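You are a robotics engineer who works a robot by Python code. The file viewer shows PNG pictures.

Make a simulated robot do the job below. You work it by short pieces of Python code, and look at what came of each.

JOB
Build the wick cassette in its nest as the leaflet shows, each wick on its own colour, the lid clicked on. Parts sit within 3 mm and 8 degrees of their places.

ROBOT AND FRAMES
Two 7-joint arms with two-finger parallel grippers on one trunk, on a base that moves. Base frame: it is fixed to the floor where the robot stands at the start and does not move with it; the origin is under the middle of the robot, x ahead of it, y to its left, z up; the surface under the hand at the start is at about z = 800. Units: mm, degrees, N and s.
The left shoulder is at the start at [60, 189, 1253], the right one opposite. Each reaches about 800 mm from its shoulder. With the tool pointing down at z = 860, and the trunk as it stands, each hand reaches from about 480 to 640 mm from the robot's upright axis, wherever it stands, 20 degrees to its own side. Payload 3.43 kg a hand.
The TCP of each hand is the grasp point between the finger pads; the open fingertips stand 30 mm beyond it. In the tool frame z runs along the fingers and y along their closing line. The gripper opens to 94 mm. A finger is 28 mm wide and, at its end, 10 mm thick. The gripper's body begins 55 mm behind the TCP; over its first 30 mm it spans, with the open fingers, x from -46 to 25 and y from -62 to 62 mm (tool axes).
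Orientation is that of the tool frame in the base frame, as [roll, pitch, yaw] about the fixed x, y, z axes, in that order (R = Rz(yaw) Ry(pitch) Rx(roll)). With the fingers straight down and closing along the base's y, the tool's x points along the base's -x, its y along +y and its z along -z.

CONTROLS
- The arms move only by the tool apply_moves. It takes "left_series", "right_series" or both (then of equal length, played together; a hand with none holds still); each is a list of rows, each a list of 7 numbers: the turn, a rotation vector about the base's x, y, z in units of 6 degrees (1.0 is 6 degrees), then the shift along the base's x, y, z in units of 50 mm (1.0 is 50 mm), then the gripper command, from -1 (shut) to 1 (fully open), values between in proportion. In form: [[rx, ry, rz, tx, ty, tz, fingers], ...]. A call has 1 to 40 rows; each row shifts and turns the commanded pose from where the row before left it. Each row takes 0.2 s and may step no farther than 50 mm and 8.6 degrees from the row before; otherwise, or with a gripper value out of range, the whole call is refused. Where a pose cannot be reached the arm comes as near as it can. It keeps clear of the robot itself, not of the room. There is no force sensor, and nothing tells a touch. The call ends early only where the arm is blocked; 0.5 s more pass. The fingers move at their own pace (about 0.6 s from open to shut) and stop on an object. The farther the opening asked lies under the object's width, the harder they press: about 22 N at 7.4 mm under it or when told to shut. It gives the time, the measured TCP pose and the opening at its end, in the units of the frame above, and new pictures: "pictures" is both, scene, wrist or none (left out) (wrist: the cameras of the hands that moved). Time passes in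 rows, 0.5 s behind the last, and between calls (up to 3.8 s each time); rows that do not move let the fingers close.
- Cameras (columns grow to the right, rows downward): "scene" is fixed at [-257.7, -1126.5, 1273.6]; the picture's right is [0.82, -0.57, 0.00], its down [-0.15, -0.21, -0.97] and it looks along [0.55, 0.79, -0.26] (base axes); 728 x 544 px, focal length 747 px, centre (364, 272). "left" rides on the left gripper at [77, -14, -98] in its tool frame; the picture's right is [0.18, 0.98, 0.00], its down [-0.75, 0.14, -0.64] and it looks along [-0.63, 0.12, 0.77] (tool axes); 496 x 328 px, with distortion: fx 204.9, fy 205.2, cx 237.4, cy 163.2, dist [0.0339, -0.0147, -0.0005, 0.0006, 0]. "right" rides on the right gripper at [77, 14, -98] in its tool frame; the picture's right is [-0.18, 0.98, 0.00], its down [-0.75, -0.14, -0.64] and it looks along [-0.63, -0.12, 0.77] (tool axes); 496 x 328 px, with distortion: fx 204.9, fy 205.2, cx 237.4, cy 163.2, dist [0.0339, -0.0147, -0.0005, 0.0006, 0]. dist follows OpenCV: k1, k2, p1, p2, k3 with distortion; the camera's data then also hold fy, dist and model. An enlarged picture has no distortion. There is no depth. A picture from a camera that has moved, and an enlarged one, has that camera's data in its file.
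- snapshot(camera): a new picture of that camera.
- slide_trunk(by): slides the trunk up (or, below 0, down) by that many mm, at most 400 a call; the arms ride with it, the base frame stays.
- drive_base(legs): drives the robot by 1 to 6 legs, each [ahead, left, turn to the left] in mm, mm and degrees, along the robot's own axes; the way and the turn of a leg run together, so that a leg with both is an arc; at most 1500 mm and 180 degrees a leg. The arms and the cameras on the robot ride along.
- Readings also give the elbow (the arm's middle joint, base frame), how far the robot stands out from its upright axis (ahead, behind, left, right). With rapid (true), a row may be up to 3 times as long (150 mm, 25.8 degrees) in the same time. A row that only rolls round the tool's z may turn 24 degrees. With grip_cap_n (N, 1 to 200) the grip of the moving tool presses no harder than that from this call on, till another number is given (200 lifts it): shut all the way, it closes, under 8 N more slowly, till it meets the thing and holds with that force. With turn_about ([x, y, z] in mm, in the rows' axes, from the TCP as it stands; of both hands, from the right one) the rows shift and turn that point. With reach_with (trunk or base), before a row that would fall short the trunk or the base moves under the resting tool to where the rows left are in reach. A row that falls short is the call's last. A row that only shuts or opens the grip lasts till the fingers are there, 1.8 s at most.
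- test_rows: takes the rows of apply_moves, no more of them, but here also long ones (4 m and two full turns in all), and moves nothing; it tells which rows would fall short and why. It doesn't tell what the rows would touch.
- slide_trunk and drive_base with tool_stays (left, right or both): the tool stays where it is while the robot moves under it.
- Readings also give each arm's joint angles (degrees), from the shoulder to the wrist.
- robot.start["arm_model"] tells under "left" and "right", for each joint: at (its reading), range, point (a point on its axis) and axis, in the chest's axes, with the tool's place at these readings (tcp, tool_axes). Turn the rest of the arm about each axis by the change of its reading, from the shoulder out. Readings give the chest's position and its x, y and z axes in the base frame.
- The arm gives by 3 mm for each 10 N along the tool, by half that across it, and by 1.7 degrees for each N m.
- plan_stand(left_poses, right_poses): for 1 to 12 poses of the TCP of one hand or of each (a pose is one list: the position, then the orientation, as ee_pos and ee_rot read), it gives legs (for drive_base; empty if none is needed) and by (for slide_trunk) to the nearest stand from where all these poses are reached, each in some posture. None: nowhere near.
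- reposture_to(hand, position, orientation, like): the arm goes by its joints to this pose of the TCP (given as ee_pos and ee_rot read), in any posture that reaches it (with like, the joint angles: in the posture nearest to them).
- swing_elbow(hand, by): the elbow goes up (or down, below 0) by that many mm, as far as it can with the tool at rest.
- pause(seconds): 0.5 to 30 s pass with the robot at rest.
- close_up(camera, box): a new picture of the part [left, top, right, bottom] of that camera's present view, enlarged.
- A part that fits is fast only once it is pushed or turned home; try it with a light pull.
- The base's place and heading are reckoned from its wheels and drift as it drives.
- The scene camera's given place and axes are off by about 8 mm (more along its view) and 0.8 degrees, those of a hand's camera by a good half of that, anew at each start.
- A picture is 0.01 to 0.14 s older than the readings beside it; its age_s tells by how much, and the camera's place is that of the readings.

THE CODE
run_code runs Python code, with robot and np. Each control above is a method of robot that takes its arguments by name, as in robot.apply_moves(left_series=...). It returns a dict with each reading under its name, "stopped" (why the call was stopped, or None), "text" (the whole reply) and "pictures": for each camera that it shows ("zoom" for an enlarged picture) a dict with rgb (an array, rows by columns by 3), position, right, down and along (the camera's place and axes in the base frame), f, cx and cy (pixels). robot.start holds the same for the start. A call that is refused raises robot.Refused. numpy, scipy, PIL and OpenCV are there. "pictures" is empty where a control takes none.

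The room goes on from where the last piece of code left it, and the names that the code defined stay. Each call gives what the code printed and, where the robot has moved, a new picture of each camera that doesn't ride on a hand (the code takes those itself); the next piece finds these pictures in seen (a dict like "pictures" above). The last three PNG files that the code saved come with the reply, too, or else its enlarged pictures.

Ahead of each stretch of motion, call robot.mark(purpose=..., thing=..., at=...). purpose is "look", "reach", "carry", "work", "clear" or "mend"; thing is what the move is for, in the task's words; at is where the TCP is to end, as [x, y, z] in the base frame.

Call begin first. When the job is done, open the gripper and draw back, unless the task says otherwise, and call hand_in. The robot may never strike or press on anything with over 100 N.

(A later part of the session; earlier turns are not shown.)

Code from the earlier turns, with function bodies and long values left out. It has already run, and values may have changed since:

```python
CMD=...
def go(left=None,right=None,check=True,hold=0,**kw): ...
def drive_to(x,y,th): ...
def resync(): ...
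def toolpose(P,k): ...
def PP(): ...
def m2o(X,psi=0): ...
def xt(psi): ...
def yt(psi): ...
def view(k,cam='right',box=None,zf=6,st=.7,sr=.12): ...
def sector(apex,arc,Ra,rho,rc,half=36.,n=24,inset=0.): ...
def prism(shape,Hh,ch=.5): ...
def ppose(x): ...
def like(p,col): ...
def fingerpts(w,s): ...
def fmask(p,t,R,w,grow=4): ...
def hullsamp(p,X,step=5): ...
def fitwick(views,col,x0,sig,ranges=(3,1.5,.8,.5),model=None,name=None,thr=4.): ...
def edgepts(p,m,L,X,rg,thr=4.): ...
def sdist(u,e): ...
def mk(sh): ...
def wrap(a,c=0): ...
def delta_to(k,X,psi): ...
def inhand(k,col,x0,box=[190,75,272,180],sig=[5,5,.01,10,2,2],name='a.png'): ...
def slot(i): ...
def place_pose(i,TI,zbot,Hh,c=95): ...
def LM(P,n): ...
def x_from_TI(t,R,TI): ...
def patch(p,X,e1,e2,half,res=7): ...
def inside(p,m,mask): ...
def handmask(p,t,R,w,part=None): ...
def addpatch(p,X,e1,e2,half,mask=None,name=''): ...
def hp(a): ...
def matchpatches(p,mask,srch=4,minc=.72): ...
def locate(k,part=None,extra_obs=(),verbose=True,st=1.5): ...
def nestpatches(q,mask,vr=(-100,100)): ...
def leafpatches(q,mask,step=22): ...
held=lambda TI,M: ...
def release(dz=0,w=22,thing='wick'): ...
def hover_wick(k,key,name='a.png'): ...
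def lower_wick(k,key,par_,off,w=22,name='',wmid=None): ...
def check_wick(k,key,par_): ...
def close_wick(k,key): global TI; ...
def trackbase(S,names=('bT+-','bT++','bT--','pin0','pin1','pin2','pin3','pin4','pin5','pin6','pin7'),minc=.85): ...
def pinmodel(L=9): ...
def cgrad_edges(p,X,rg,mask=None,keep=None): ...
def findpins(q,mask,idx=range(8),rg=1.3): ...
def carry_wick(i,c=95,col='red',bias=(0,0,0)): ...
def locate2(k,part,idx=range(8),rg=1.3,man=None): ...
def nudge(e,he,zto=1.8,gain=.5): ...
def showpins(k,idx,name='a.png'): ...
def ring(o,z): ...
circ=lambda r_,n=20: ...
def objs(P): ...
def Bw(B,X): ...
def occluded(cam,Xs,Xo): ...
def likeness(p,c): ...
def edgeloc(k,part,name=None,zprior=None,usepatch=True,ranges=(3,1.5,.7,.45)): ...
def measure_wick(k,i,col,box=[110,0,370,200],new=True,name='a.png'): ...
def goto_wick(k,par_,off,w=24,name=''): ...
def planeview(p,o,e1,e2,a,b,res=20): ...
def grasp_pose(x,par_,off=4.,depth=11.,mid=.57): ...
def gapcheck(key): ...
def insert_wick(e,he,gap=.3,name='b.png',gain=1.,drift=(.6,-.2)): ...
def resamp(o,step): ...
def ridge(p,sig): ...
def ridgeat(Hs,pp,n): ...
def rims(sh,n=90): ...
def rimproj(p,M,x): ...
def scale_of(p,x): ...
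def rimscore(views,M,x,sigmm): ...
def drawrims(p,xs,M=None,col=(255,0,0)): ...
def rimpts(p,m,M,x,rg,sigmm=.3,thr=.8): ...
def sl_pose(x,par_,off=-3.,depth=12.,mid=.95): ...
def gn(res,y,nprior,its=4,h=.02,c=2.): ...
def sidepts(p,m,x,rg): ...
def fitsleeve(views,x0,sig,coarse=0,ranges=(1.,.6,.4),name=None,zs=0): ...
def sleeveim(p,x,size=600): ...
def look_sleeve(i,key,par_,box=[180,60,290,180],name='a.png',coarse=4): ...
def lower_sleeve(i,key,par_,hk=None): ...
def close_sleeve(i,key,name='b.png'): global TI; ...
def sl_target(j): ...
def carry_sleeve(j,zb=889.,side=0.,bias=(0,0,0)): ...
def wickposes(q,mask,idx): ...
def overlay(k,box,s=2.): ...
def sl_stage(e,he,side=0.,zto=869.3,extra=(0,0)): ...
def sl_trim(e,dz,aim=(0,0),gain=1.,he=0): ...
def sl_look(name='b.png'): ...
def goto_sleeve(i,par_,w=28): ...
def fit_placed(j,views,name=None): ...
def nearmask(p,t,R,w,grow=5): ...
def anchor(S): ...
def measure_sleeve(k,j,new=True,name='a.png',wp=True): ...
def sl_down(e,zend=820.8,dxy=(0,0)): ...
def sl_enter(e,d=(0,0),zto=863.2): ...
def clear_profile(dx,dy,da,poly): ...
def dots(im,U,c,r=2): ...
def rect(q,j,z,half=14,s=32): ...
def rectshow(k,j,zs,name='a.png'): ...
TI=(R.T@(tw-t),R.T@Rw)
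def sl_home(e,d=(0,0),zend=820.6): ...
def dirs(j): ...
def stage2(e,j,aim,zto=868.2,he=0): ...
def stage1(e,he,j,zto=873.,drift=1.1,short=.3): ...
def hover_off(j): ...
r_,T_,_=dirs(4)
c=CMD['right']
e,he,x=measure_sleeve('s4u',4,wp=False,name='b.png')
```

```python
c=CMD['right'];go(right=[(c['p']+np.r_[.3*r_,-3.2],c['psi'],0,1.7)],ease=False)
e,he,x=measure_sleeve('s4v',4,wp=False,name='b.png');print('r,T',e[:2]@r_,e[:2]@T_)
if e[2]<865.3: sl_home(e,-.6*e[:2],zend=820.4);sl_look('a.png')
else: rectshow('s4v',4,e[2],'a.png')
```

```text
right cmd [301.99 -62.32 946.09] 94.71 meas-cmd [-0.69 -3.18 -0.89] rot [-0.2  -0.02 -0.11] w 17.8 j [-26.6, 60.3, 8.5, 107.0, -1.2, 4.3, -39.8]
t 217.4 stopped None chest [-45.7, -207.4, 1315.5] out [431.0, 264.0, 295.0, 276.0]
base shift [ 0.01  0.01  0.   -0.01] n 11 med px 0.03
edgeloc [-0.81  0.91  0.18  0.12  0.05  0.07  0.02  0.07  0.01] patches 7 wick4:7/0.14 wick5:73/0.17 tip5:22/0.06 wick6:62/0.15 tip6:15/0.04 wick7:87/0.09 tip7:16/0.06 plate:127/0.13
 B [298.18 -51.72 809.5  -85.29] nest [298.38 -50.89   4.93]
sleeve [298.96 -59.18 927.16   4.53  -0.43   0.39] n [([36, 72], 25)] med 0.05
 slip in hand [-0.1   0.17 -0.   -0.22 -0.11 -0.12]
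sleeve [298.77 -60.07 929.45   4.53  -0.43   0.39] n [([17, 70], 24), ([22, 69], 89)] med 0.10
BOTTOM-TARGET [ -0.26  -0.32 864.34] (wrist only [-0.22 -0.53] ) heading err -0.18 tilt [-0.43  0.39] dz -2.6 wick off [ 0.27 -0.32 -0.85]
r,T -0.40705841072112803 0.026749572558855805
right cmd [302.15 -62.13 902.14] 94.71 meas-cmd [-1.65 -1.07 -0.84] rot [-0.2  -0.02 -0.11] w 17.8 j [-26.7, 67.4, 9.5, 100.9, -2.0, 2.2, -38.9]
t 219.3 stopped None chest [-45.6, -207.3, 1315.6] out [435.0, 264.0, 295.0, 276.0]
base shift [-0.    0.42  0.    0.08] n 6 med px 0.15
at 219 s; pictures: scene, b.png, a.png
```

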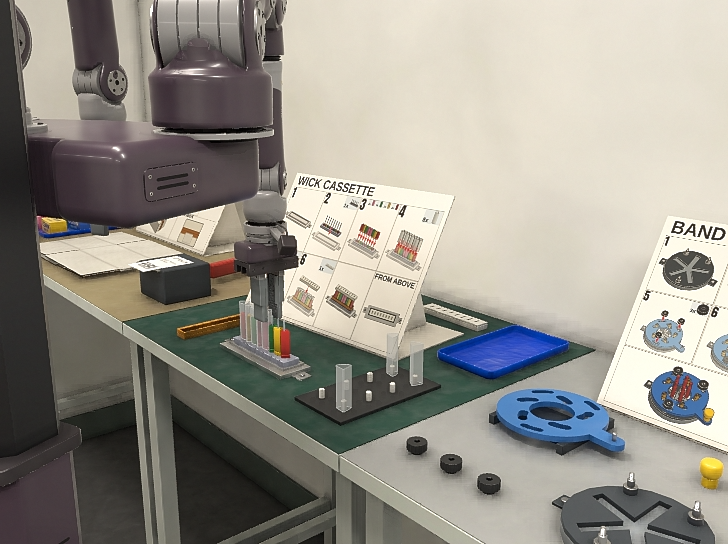

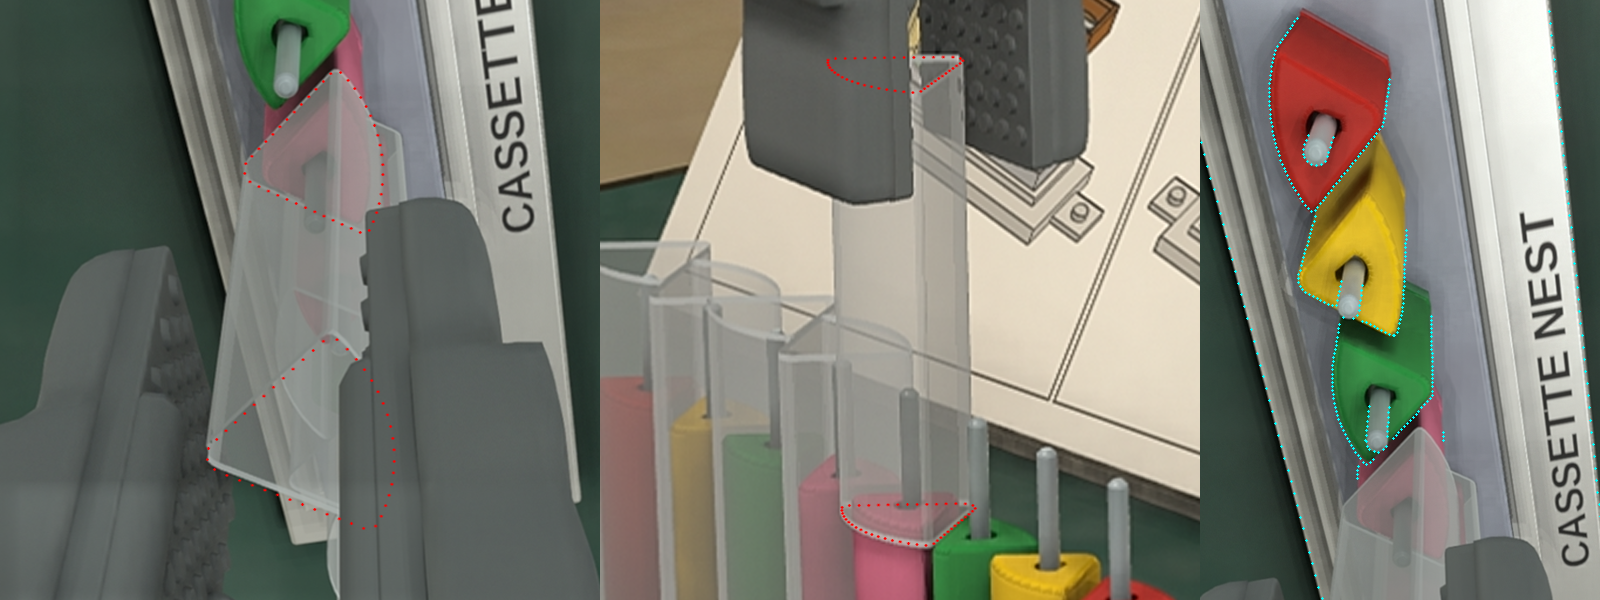

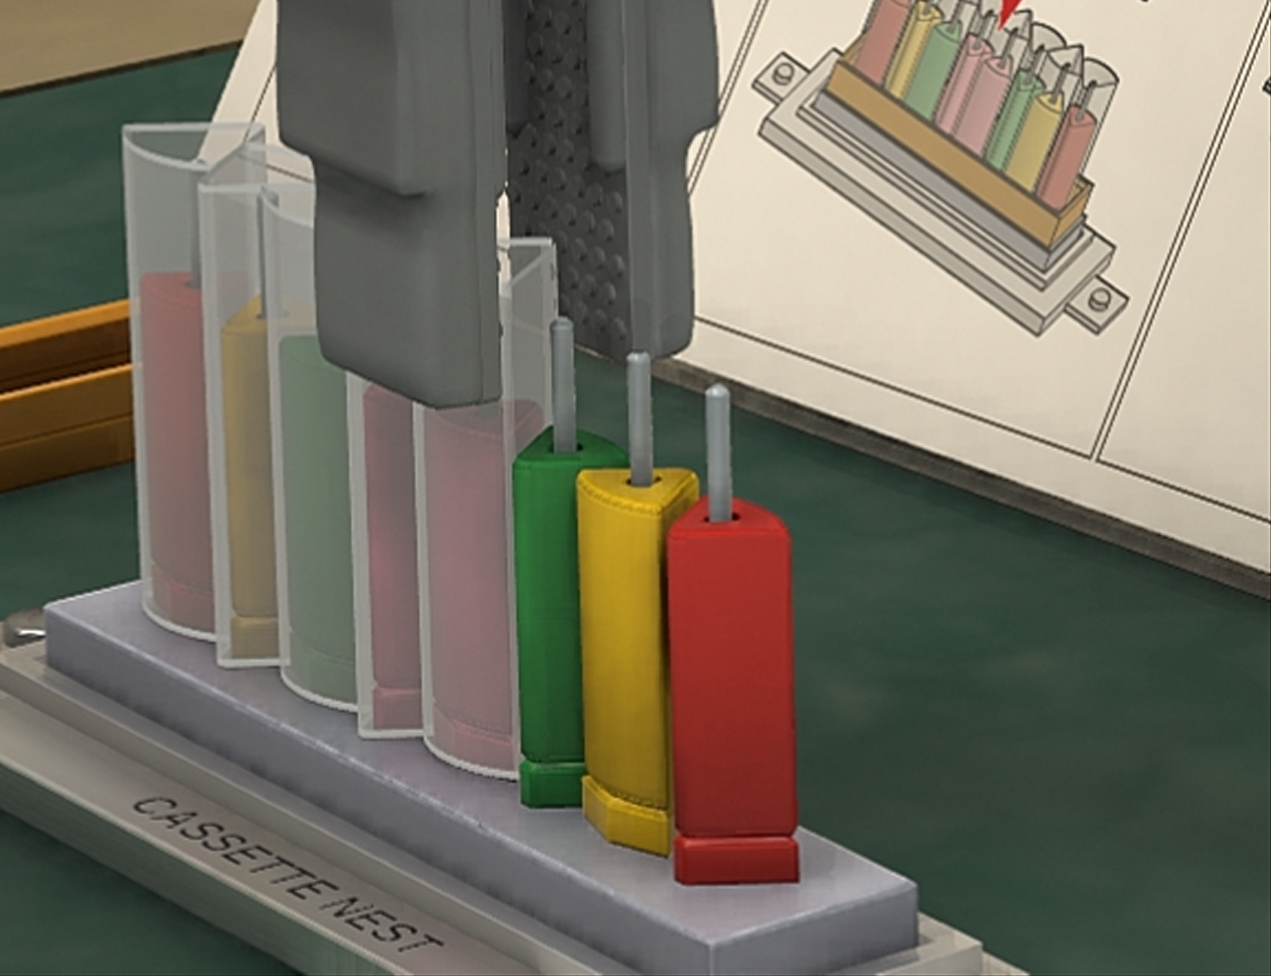

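```python
release(-.3,25,'clear sleeve on its wick');goto_sleeve(6,1);look_sleeve(6,'s5h',1);sl_look()
```

```text
right cmd [302.15 -62.13 901.84] 94.71 meas-cmd [ 0.35 -2.17 -1.24] rot [-0.21  0.08 -0.11] w 24.9 j [-26.7, 67.6, 9.5, 100.8, -2.1, 2.2, -38.9]
t 219.9 stopped None chest [-45.5, -207.3, 1315.5] out [435.0, 264.0, 295.0, 276.0]
right cmd [ 422.94 -242.61  914.99] 29.77 meas-cmd [ 1.46 -1.79  0.21] rot [ 0.05 -0.09 -0.17] w 27.7 j [9.3, 62.9, 11.5, 103.6, -0.6, 1.8, -11.4]
t 223.6 stopped None chest [-47.5, -206.3, 1307.6] out [455.0, 264.0, 294.0, 295.0]
sleeve [ 426.04 -240.68  872.07  119.31   -0.     -0.  ] n [([89, 83], 61)] med 0.10
MID IN TOOL [-2.16  0.67 43.11] yaw -0.46
base shift [-0.02  0.44  0.    0.07] n 10 med px 0.12
at 224 s; pictures: scene, a.png, b.png
```

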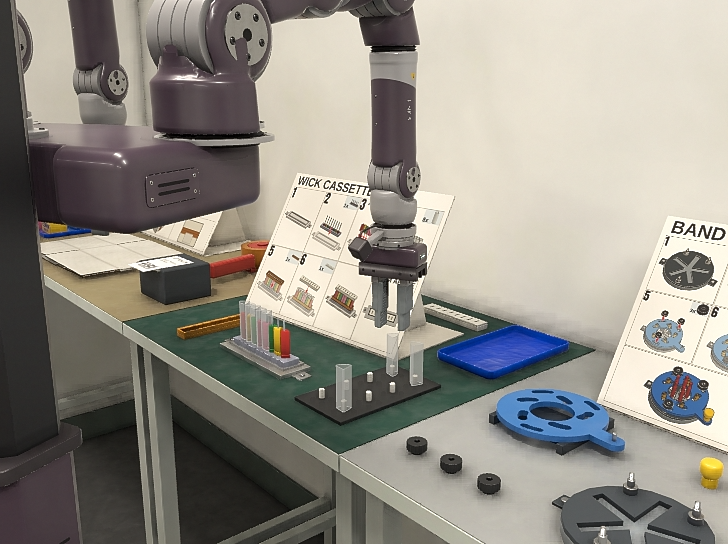

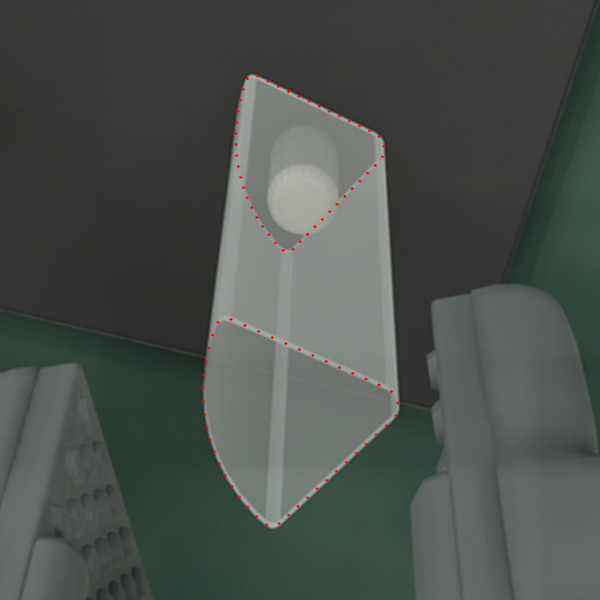

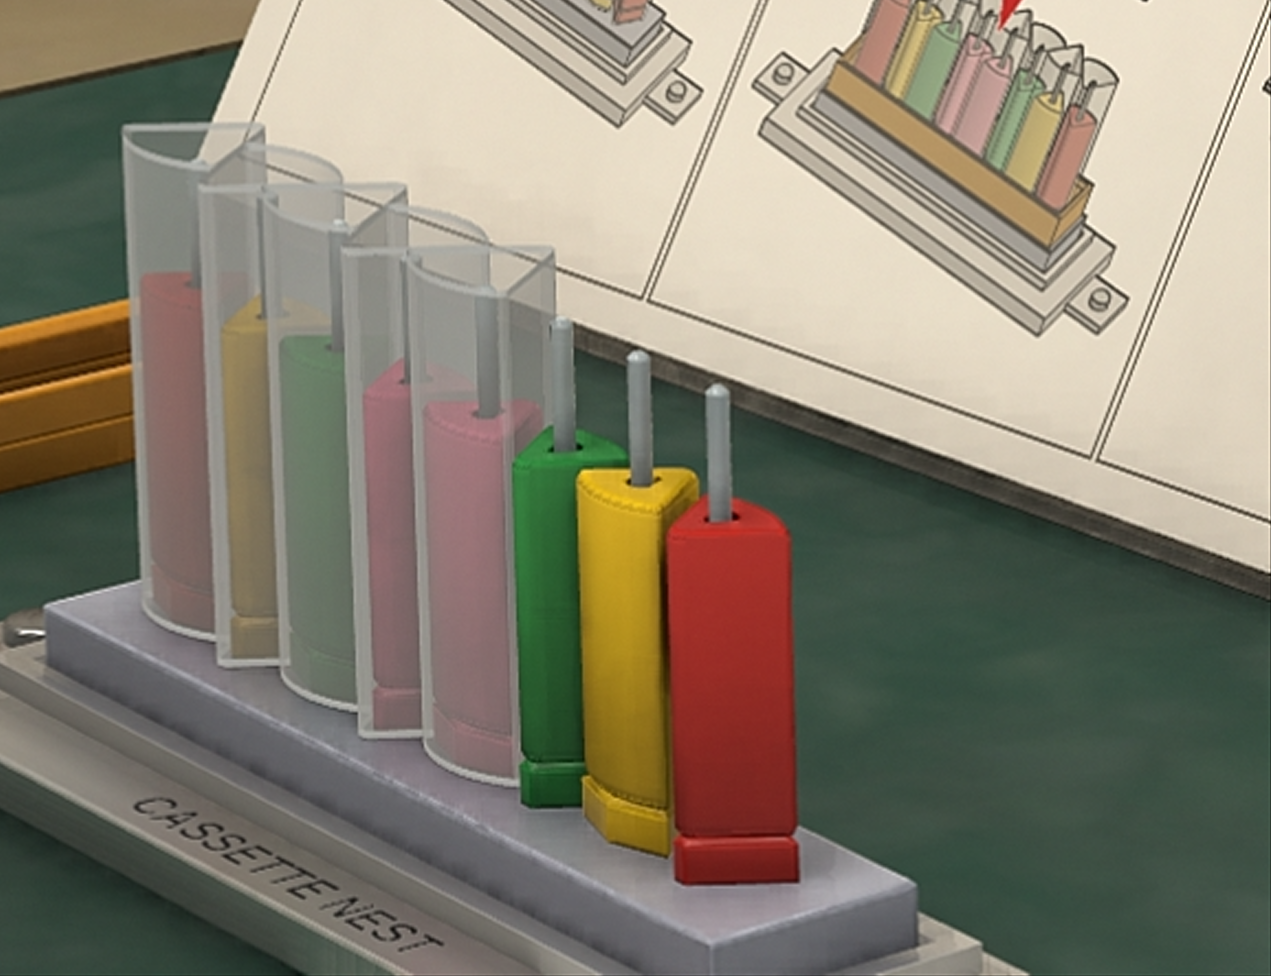

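```python
e=lower_sleeve(6,'s5',1)
if abs(e[1])<1.4:
    close_sleeve(6,'s5');assert abs(TI[0][1]+1)<.8
    carry_sleeve(5,890,side=0,bias=np.r_[hover_off(5)+[.4,1.3],-.5]); e,he,x=measure_sleeve('s5p',5);print('wanted',hover_off(5))
```

```text
right cmd [ 421.94 -242.38  889.88] 29.31 meas-cmd [ 0.16 -2.22  0.72] rot [ 0.05 -0.09 -0.31] w 27.7 j [9.3, 67.1, 12.2, 100.2, -0.3, 0.5, -11.2]
t 224.6 stopped None chest [-47.4, -206.3, 1307.6] out [457.0, 264.0, 294.0, 294.0]
sleeve [ 427.57 -240.03  872.07  119.3    -0.     -0.01] n [([90, 81], 70)] med 0.10
MID IN TOOL [-5.11  0.08 18.57] yaw 0.14
right cmd [ 421.94 -242.38  889.88] 29.31 meas-cmd [ 0.16 -2.32  1.22] rot [-0.23  0.21 -0.21] w 17.8 j [9.4, 67.1, 12.2, 100.1, -0.3, 0.8, -11.2]
t 225.8 stopped None chest [-47.4, -206.3, 1307.6] out [458.0, 264.0, 294.0, 294.0]
sleeve [ 426.27 -241.11  872.07  119.15   -0.28    0.35] n [([41, 79], 31)] med 0.04
top in tool [-5.13 -1.28 19.53] bottom [-4.98 -1.25 84.64] heading-psi 89.8913102330572
right cmd [301.96 -83.75 974.13] 94.73 meas-cmd [ 1.94 -2.15 -0.53] rot [-0.29 -0.12 -0.23] w 17.8 j [-24.2, 52.5, 10.8, 112.7, -2.6, 4.0, -40.7]
t 229.3 stopped None chest [-46.1, -207.4, 1308.8] out [423.0, 264.0, 295.0, 275.0]
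base shift [0.01 0.46 0.   0.07] n 9 med px 0.08
edgeloc [-0.86  0.95 -0.61  0.03  0.01  0.15  0.07 -0.02  0.04] patches 10 wick5:41/0.06 wick6:63/0.22 tip6:17/0.13 wick7:88/0.11 tip7:18/0.08 plate:128/0.19
 B [298.26 -51.29 809.5  -85.17] nest [298.38 -50.89   4.93]
 wick 6 [ 0.11  0.01 -1.24] 60; wick 7 [ 0.07 -0.09 -0.68] 92;
sleeve [ 302.96  -78.3   953.21 -175.37   -0.45   -0.14] n [([37, 71], 30)] med 0.03
 slip in hand [-0.01  0.    0.   -0.08 -0.05 -0.05]
sleeve [ 302.89  -78.94  954.38 -175.37   -0.44   -0.14] n [([38, 72], 31), ([29, 69], 111)] med 0.09
BOTTOM-TARGET [  2.34  -2.67 889.27] (wrist only [ 2.3  -2.64] ) heading err -0.20 tilt [-0.44 -0.14] dz -1.4 wick off [-0.1  -0.24  0.84]
wanted [ 1.11 -0.85]
at 229 s; pictures: scene, b.png, a.png
```

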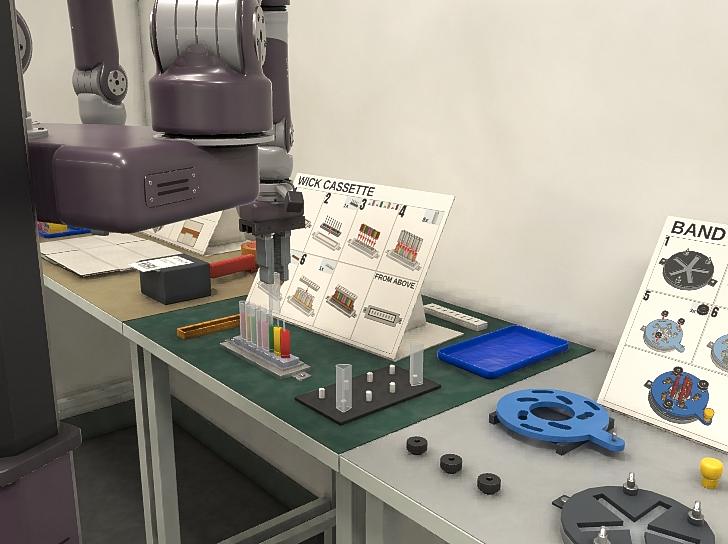

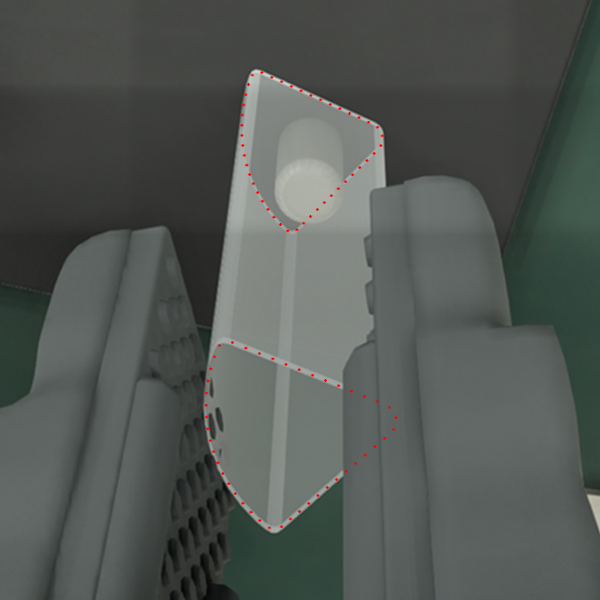

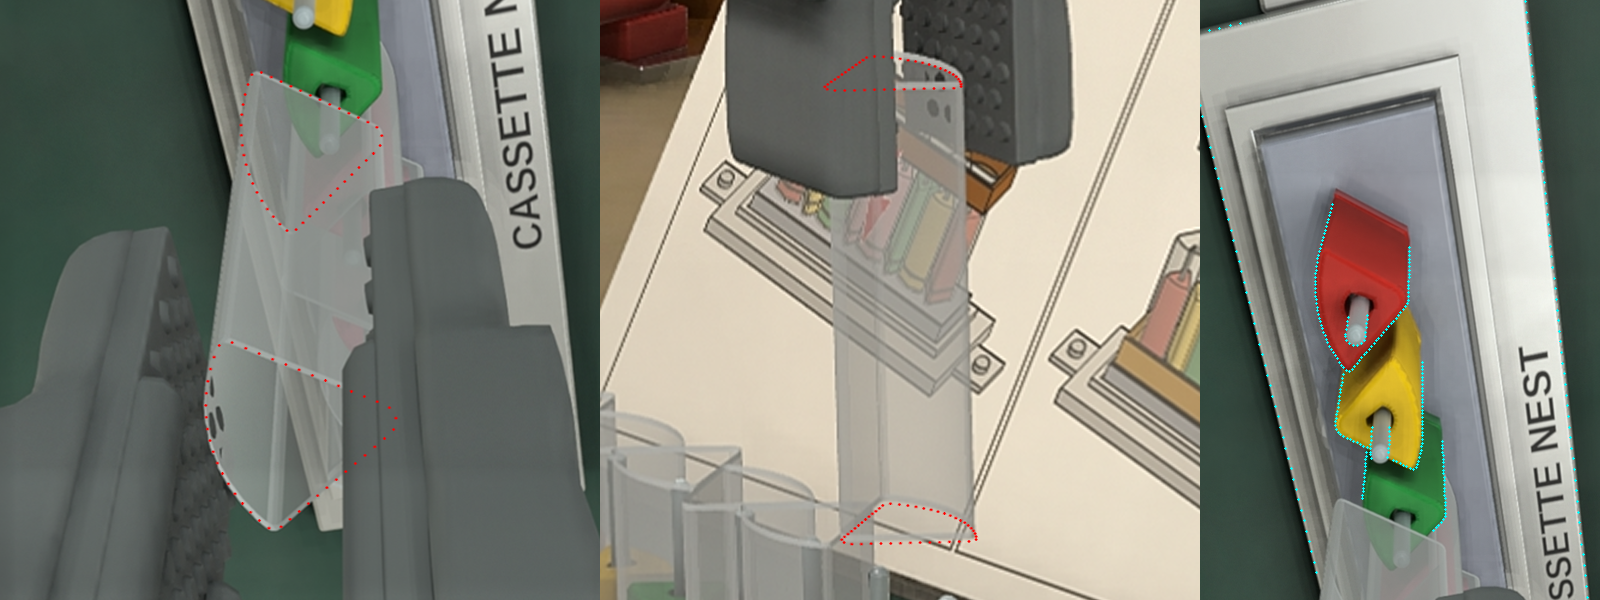

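```python
e+=[0,-.2,.6];r_,T_,_=dirs(5)
stage1(e,he,5,zto=871.,drift=.7,short=1.1);e,he,x=measure_sleeve('s5q',5,wp=False,name='b.png');rectshow('s5q',5,e[2],'a.png');print('r,T',e[:2]@r_,e[:2]@T_)
```

```text
margin to neighbour 3.71 shift r 1.57 T 2.50
right cmd [300.92 -80.98 955.26] 94.73 meas-cmd [ 1.08 -3.42 -1.66] rot [-0.29 -0.12 -0.23] w 17.8 j [-24.8, 55.5, 11.6, 110.1, -3.9, 2.8, -38.9]
t 230.7 stopped None chest [-46.1, -207.3, 1308.8] out [423.0, 264.0, 295.0, 275.0]
base shift [ 0.01  0.02  0.   -0.01] n 9 med px 0.10
edgeloc [-0.57  0.56  0.08  0.07  0.06  0.13  0.01 -0.06  0.01] patches 9 wick5:20/0.05 wick6:60/0.20 tip6:18/0.11 wick7:89/0.09 tip7:19/0.07 plate:128/0.19
 B [298.28 -51.33 809.5  -85.17] nest [298.38 -50.89   4.93]
sleeve [ 301.53  -76.03  934.7  -175.41   -0.39   -0.06] n [([36, 83], 31)] med 0.05
 slip in hand [-0.01  0.01  0.   -0.1  -0.03 -0.  ]
sleeve [ 301.35  -76.91  936.66 -175.41   -0.39   -0.06] n [([36, 81], 25), ([33, 75], 110)] med 0.07
BOTTOM-TARGET [  0.68  -0.54 871.55] (wrist only [ 0.72 -0.52] ) heading err -0.24 tilt [-0.39 -0.06] dz -2.0 wick off [-0.1  -0.24  0.84]
r,T -0.01557169707099116 -0.8660632366935339
at 231 s; pictures: scene, b.png, a.png
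```

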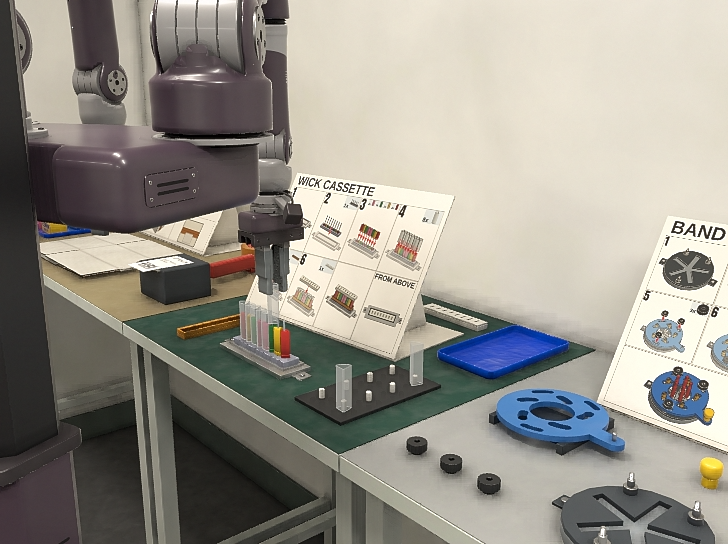

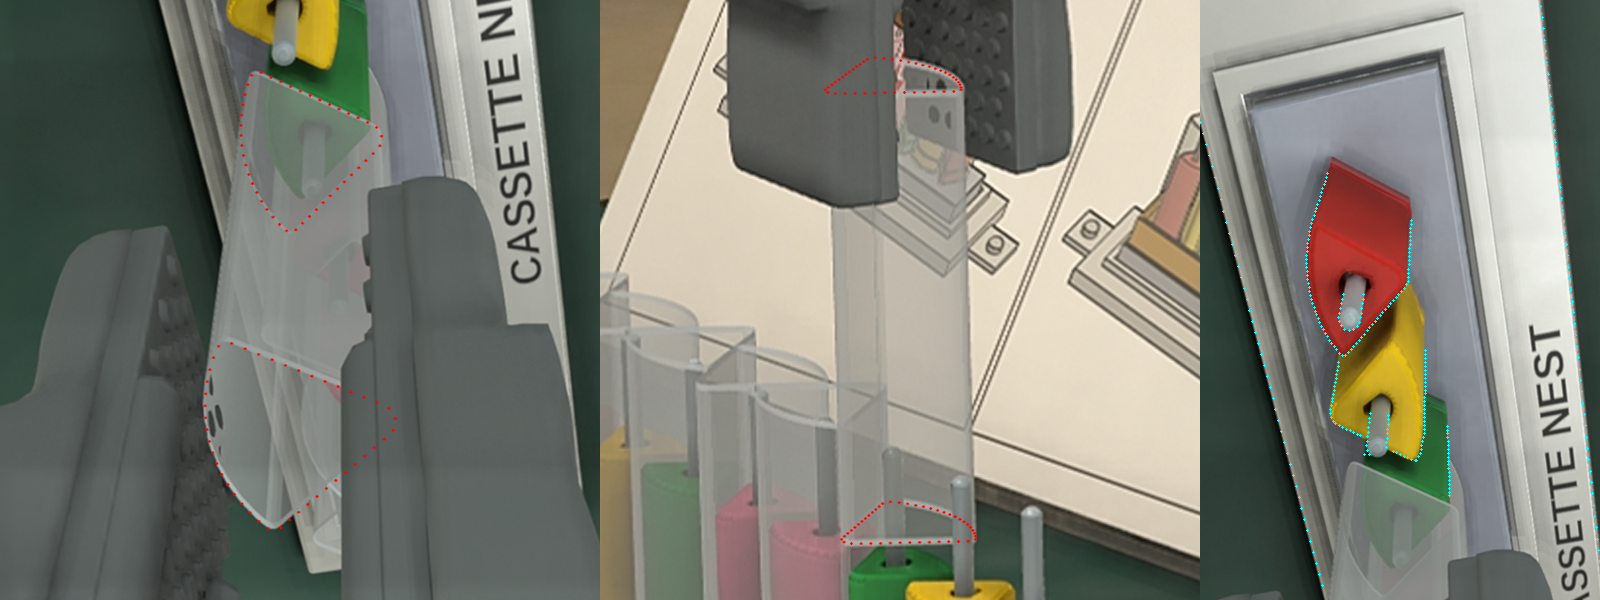

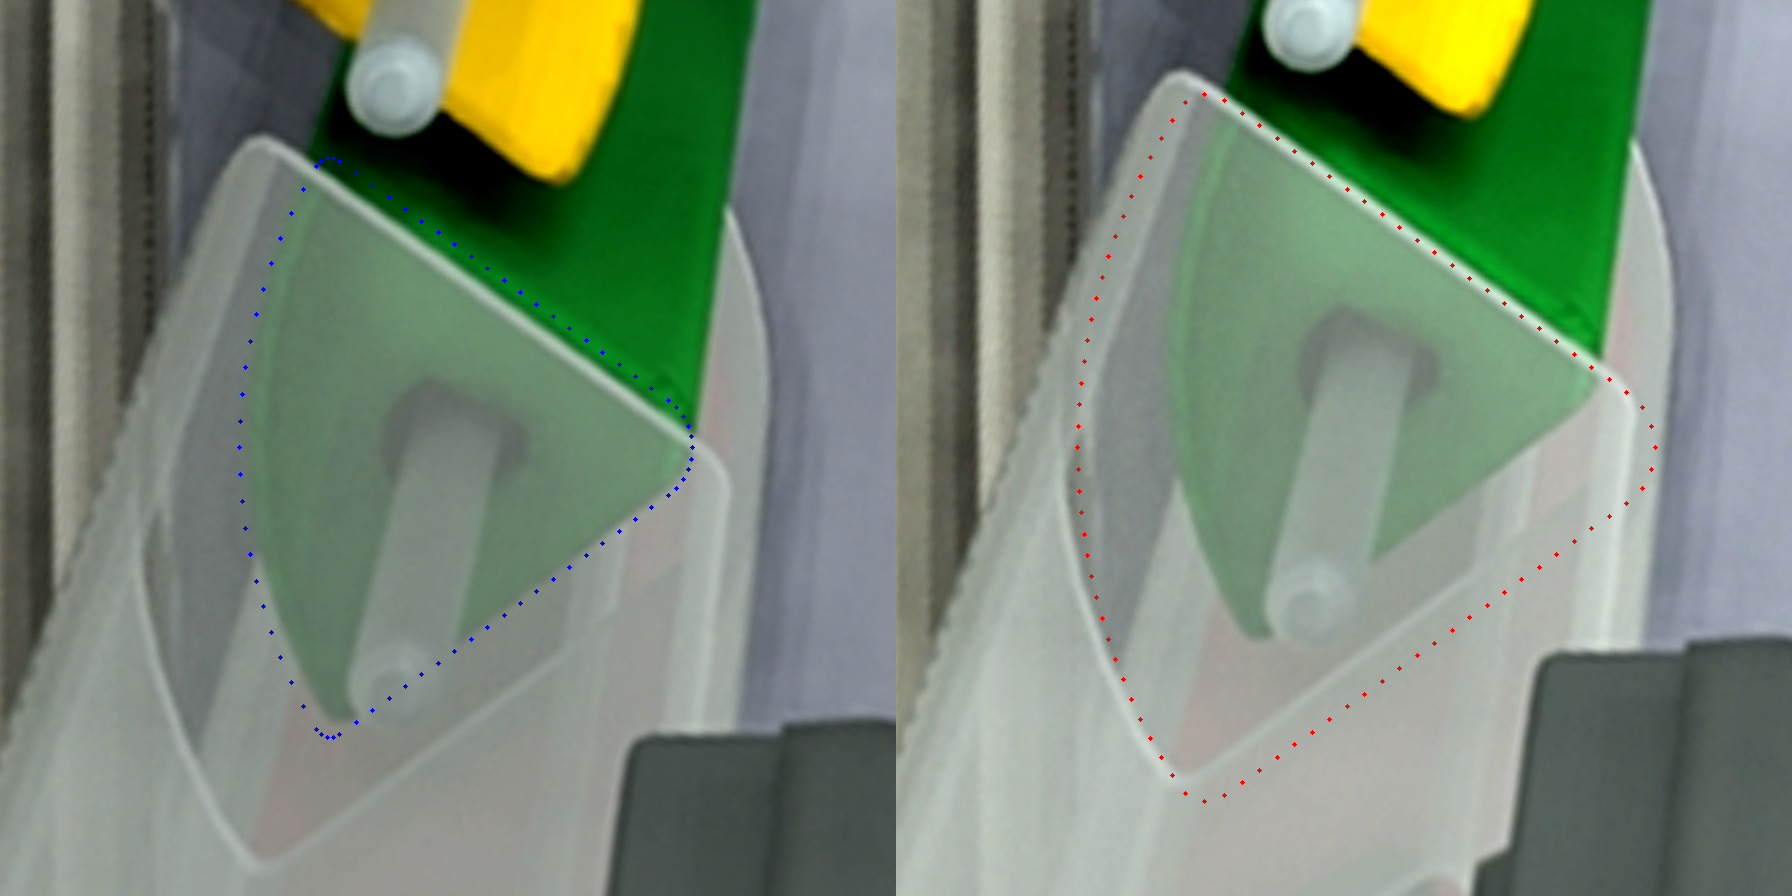

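```python
stage2(e,5,-.25*r_+.0*T_,zto=867.6)
e,he,x=measure_sleeve('s5r',5,wp=False,name='b.png');rectshow('s5r',5,e[2],'a.png');print('r,T',e[:2]@r_,e[:2]@T_)
```

```text
shift r -0.23 T 0.87
right cmd [300.09 -80.64 951.3 ] 94.73 meas-cmd [ 1.11 -3.36 -1.  ] rot [-0.3  -0.02 -0.23] w 17.8 j [-24.9, 56.0, 12.1, 109.7, -4.4, 2.4, -38.2]
t 231.6 stopped None chest [-46.1, -207.3, 1308.8] out [423.0, 264.0, 295.0, 275.0]
base shift [ 0.02  0.02  0.   -0.01] n 11 med px 0.14
edgeloc [-0.42  0.85 -0.21  0.07  0.03  0.15  0.04 -0.03  0.02] patches 9 wick5:16/0.03 wick6:61/0.21 tip6:15/0.11 wick7:90/0.08 tip7:18/0.05 plate:127/0.19
 B [298.33 -51.33 809.5  -85.16] nest [298.38 -50.89   4.93]
sleeve [ 300.26  -75.94  931.35 -175.39   -0.36    0.  ] n [([35, 77], 31)] med 0.05
 slip in hand [-0.02 -0.02  0.   -0.09  0.   -0.01]
sleeve [ 300.08  -76.63  932.92 -175.39   -0.36    0.  ] n [([35, 77], 29), ([32, 77], 98)] med 0.08
BOTTOM-TARGET [ -0.71  -0.22 867.81] (wrist only [-0.65 -0.21] ) heading err -0.23 tilt [-0.36  0.  ] dz -1.6 wick off [-0.1  -0.24  0.84]
r,T -0.6092064728071795 0.4320843922150932
at 232 s; pictures: scene, b.png, a.png
```

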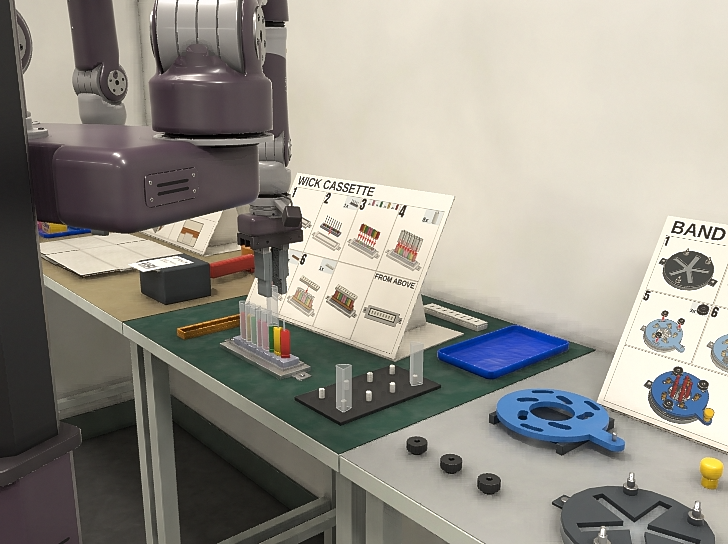

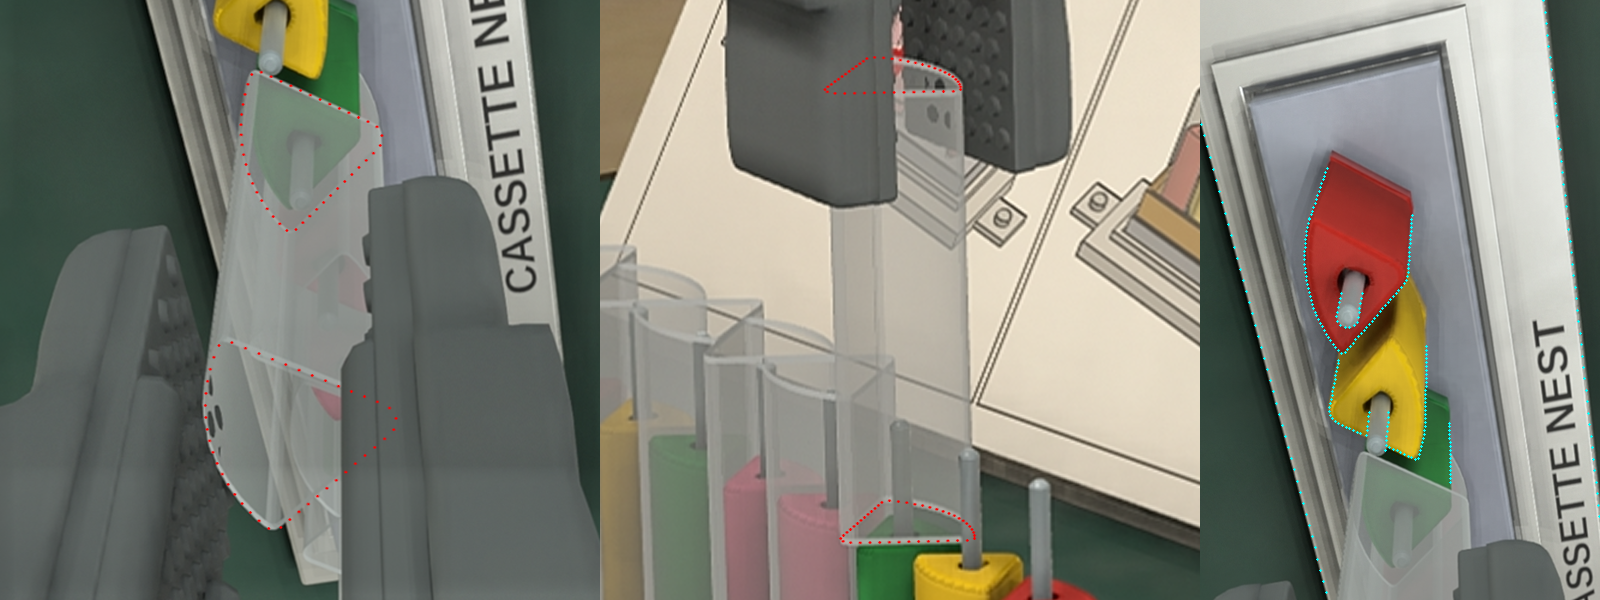

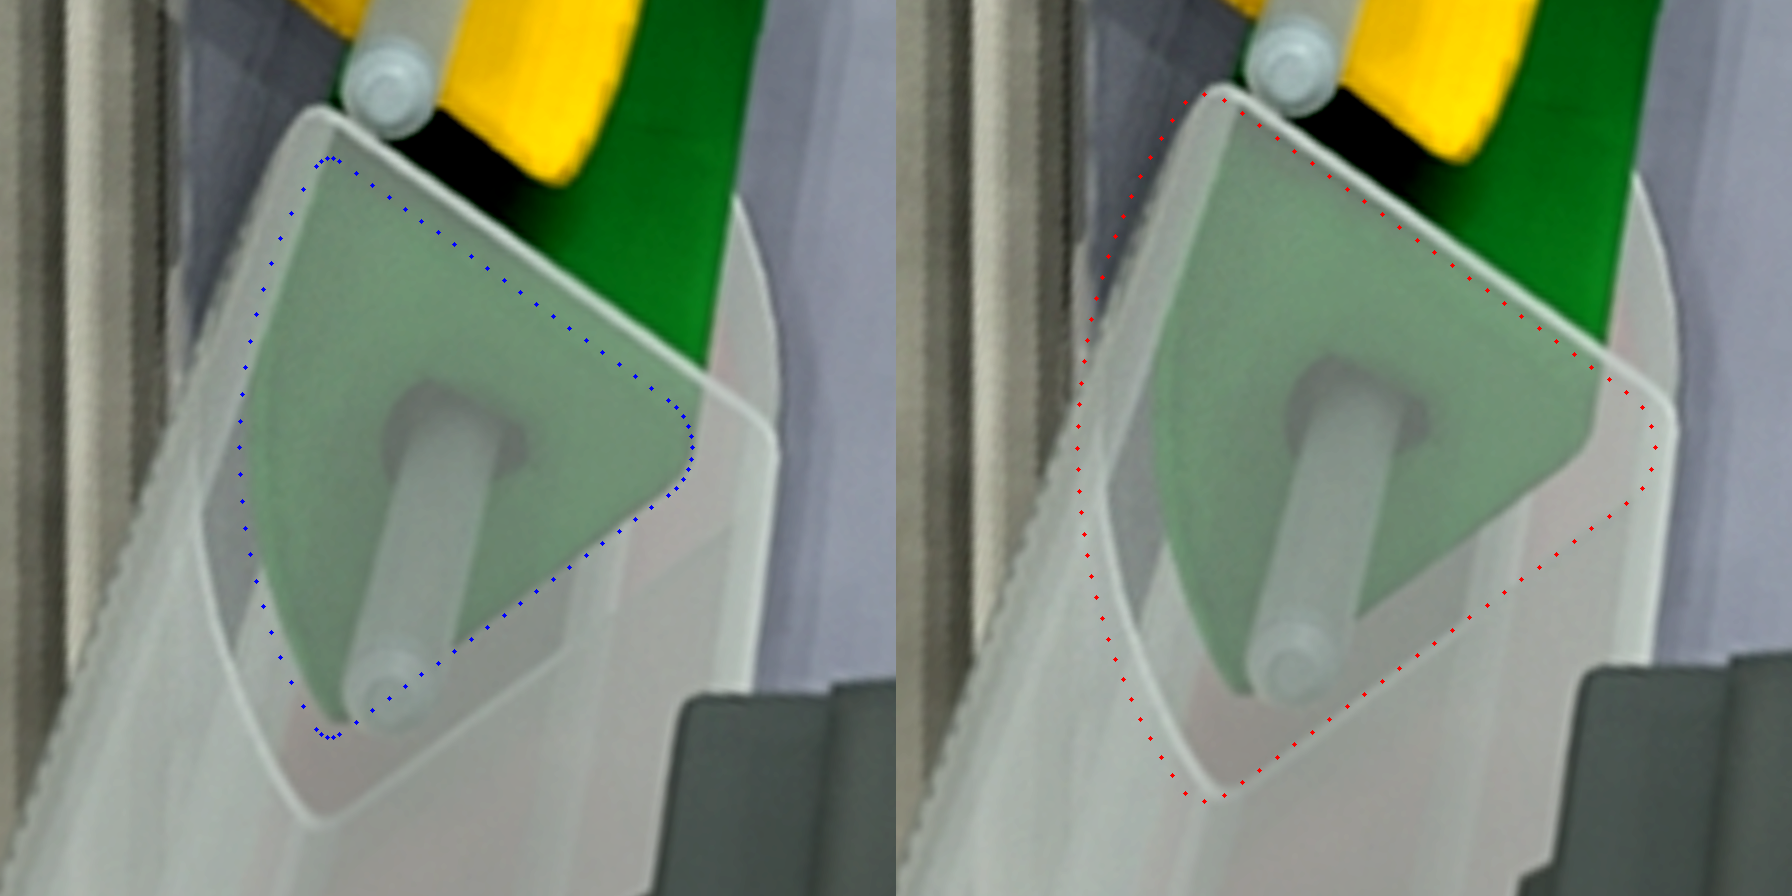

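```python
c=CMD['right'];p=c['p']+np.r_[.3*r_,-.3];go(right=[(p,c['psi'],0,1.7),(p-[0,0,3.2],c['psi'],0,1.7)],ease=False)
e,he,x=measure_sleeve('s5s',5,wp=False,name='b.png');print('r,T',e[:2]@r_,e[:2]@T_)
if e[2]<865.5: sl_home(e,-.6*e[:2],zend=820.3);sl_look('a.png')
else: rectshow('s5s',5,e[2],'a.png')
```

```text
right cmd [300.28 -80.41 947.8 ] 94.73 meas-cmd [ 1.02 -1.59 -0.3 ] rot [-0.29 -0.12 -0.23] w 17.8 j [-24.9, 56.5, 12.1, 109.1, -4.5, 2.4, -38.1]
t 232.4 stopped None chest [-46.1, -207.3, 1308.8] out [424.0, 264.0, 295.0, 275.0]
base shift [ 0.   -0.    0.   -0.01] n 11 med px 0.07
edgeloc [-0.97 -0.6   0.26  0.05  0.08  0.14  0.02  0.02 -0.03] patches 9 wick5:16/0.39 wick6:61/0.17 tip6:15/0.14 wick7:90/0.07 tip7:19/0.09 plate:126/0.19
 B [298.36 -51.31 809.5  -85.2 ] nest [298.38 -50.89   4.93]
sleeve [ 300.84  -75.13  928.18 -175.4    -0.36    0.02] n [([35, 78], 28)] med 0.04
 slip in hand [ 0.01 -0.02  0.   -0.09  0.02  0.05]
sleeve [ 300.64  -75.96  930.13 -175.4    -0.36    0.02] n [([36, 79], 30), ([33, 70], 95)] med 0.09
BOTTOM-TARGET [ -0.18   0.42 865.02] (wrist only [-0.13  0.32] ) heading err -0.20 tilt [-0.36  0.02] dz -2.2 wick off [-0.1  -0.24  0.84]
r,T 0.22655157315097255 0.39419948481075273
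right cmd [300.38 -80.66 903.08] 94.73 meas-cmd [ 2.02 -2.94  0.62] rot [-0.3  -0.02 -0.23] w 17.7 j [-24.8, 60.2, 20.3, 98.7, -9.5, 0.8, -33.3]
t 234.3 stopped None chest [-46.2, -207.4, 1308.9] out [428.0, 264.0, 295.0, 275.0]
base shift [ 0.29 -0.04  0.    0.18] n 8 med px 0.31
at 234 s; pictures: scene, b.png, a.png
```

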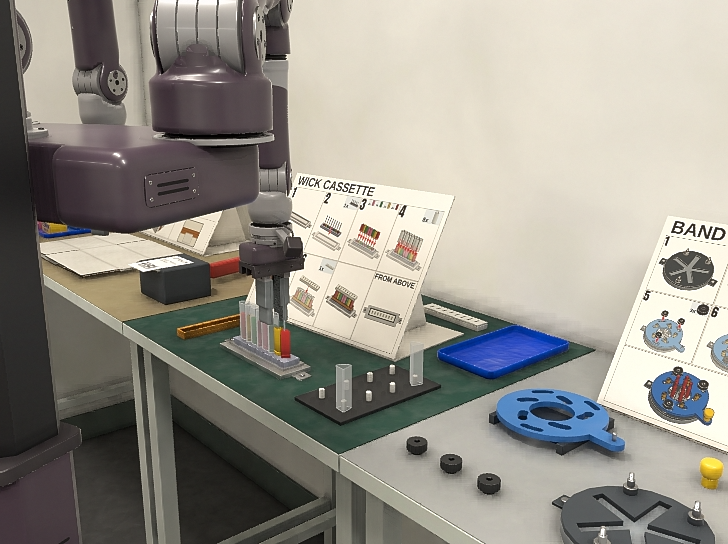

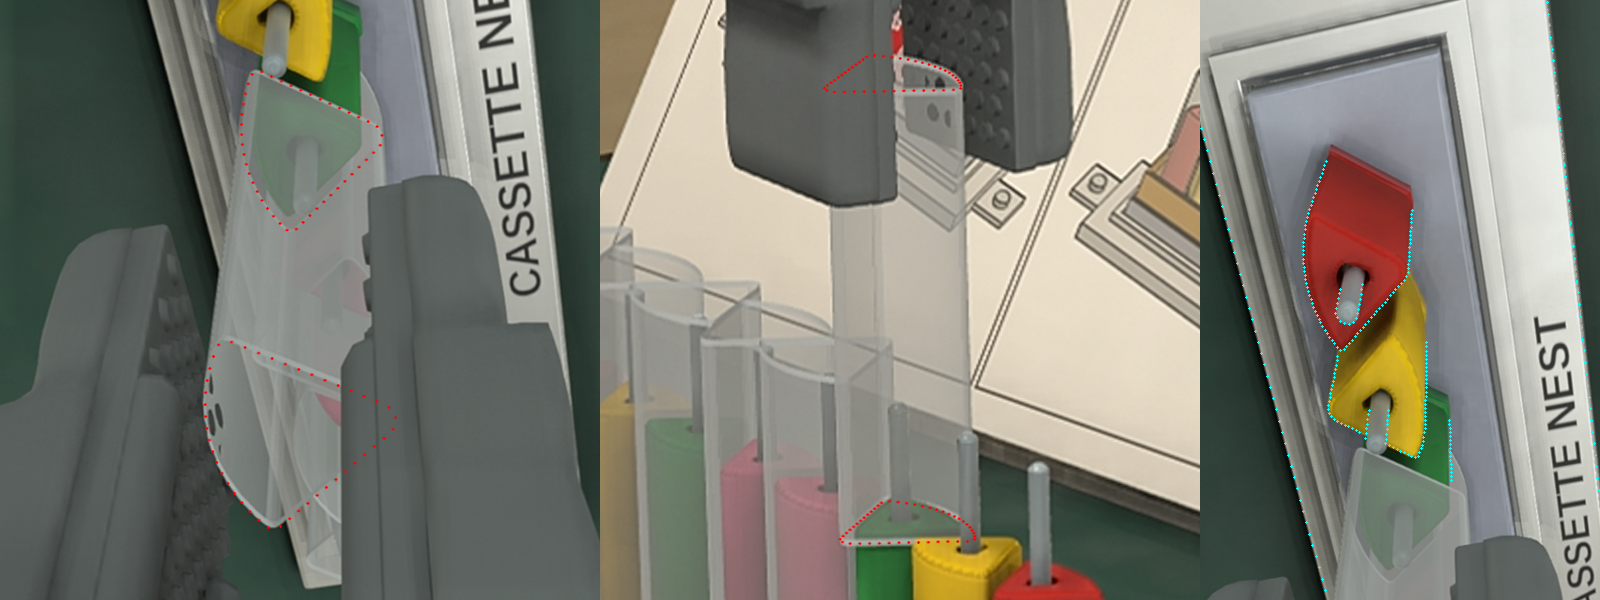

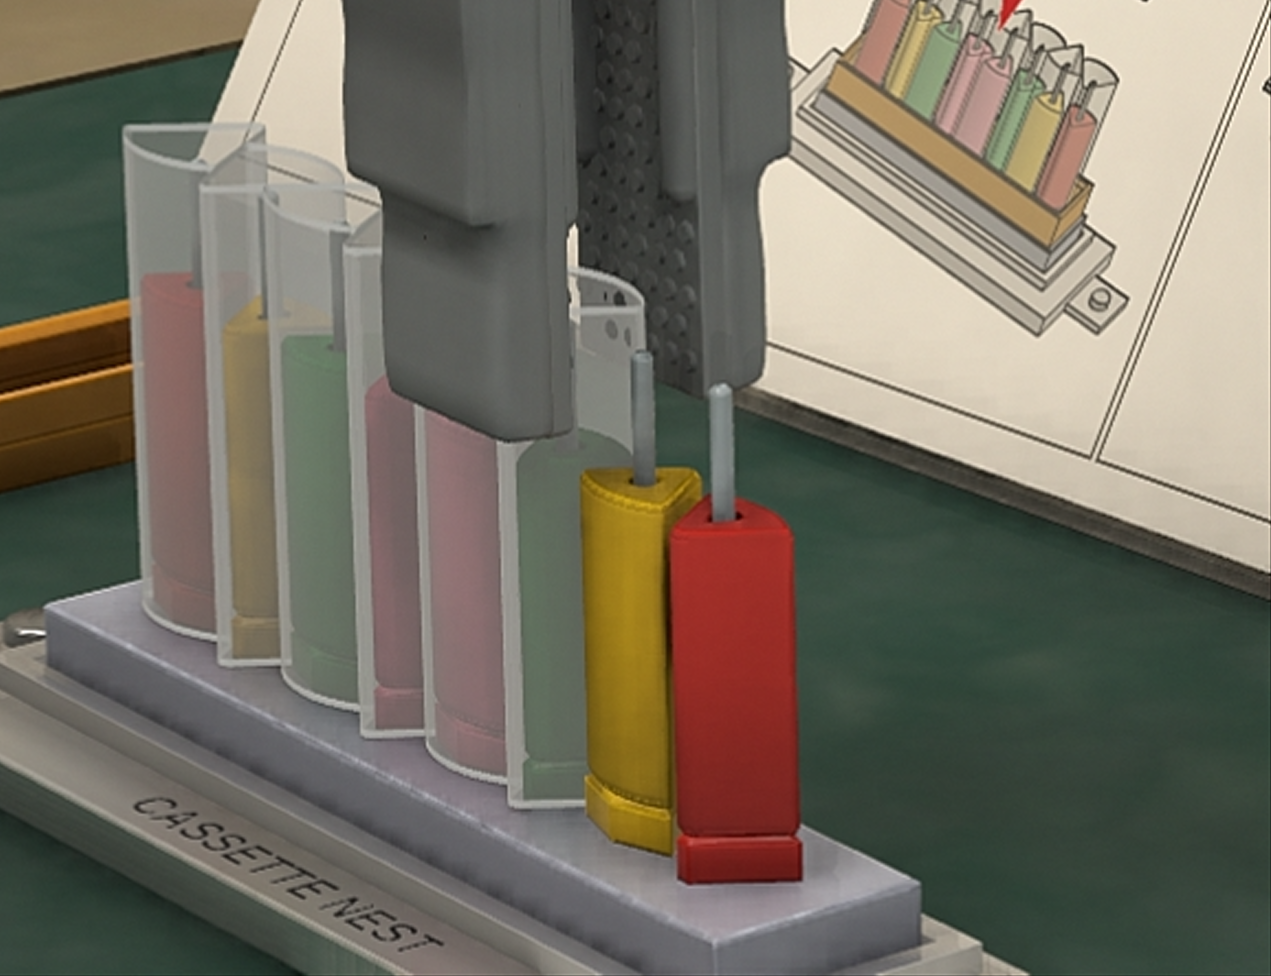

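```python
release(-.4,25,'clear sleeve on its wick');goto_sleeve(1,-1);look_sleeve(1,'s6h',-1);sl_look()
```

```text
right cmd [300.38 -80.66 902.68] 94.73 meas-cmd [ 1.72 -2.54  0.62] rot [-0.19 -0.12 -0.23] w 24.8 j [-24.8, 60.3, 20.5, 98.5, -9.5, 0.7, -33.3]
t 235.6 stopped None chest [-46.0, -207.2, 1308.8] out [429.0, 264.0, 295.0, 275.0]
right cmd [ 286.84 -304.25  914.99] -35.3 meas-cmd [ 1.46 -1.55  0.31] rot [-0.19  0.26 -0.2 ] w 28.1 j [14.4, 50.6, 37.4, 116.6, 0.4, -24.3, 47.7]
t 240.3 stopped None chest [-45.9, -208.1, 1308.6] out [405.0, 264.0, 294.0, 317.0]
sleeve [ 291.23 -304.25  871.52 -125.15    0.      0.  ] n [([85, 77], 62)] med 0.07
MID IN TOOL [-2.29  0.02 43.56] yaw 0.19
base shift [0.4  0.29 0.   0.13] n 11 med px 0.24
at 240 s; pictures: scene, a.png, b.png
```

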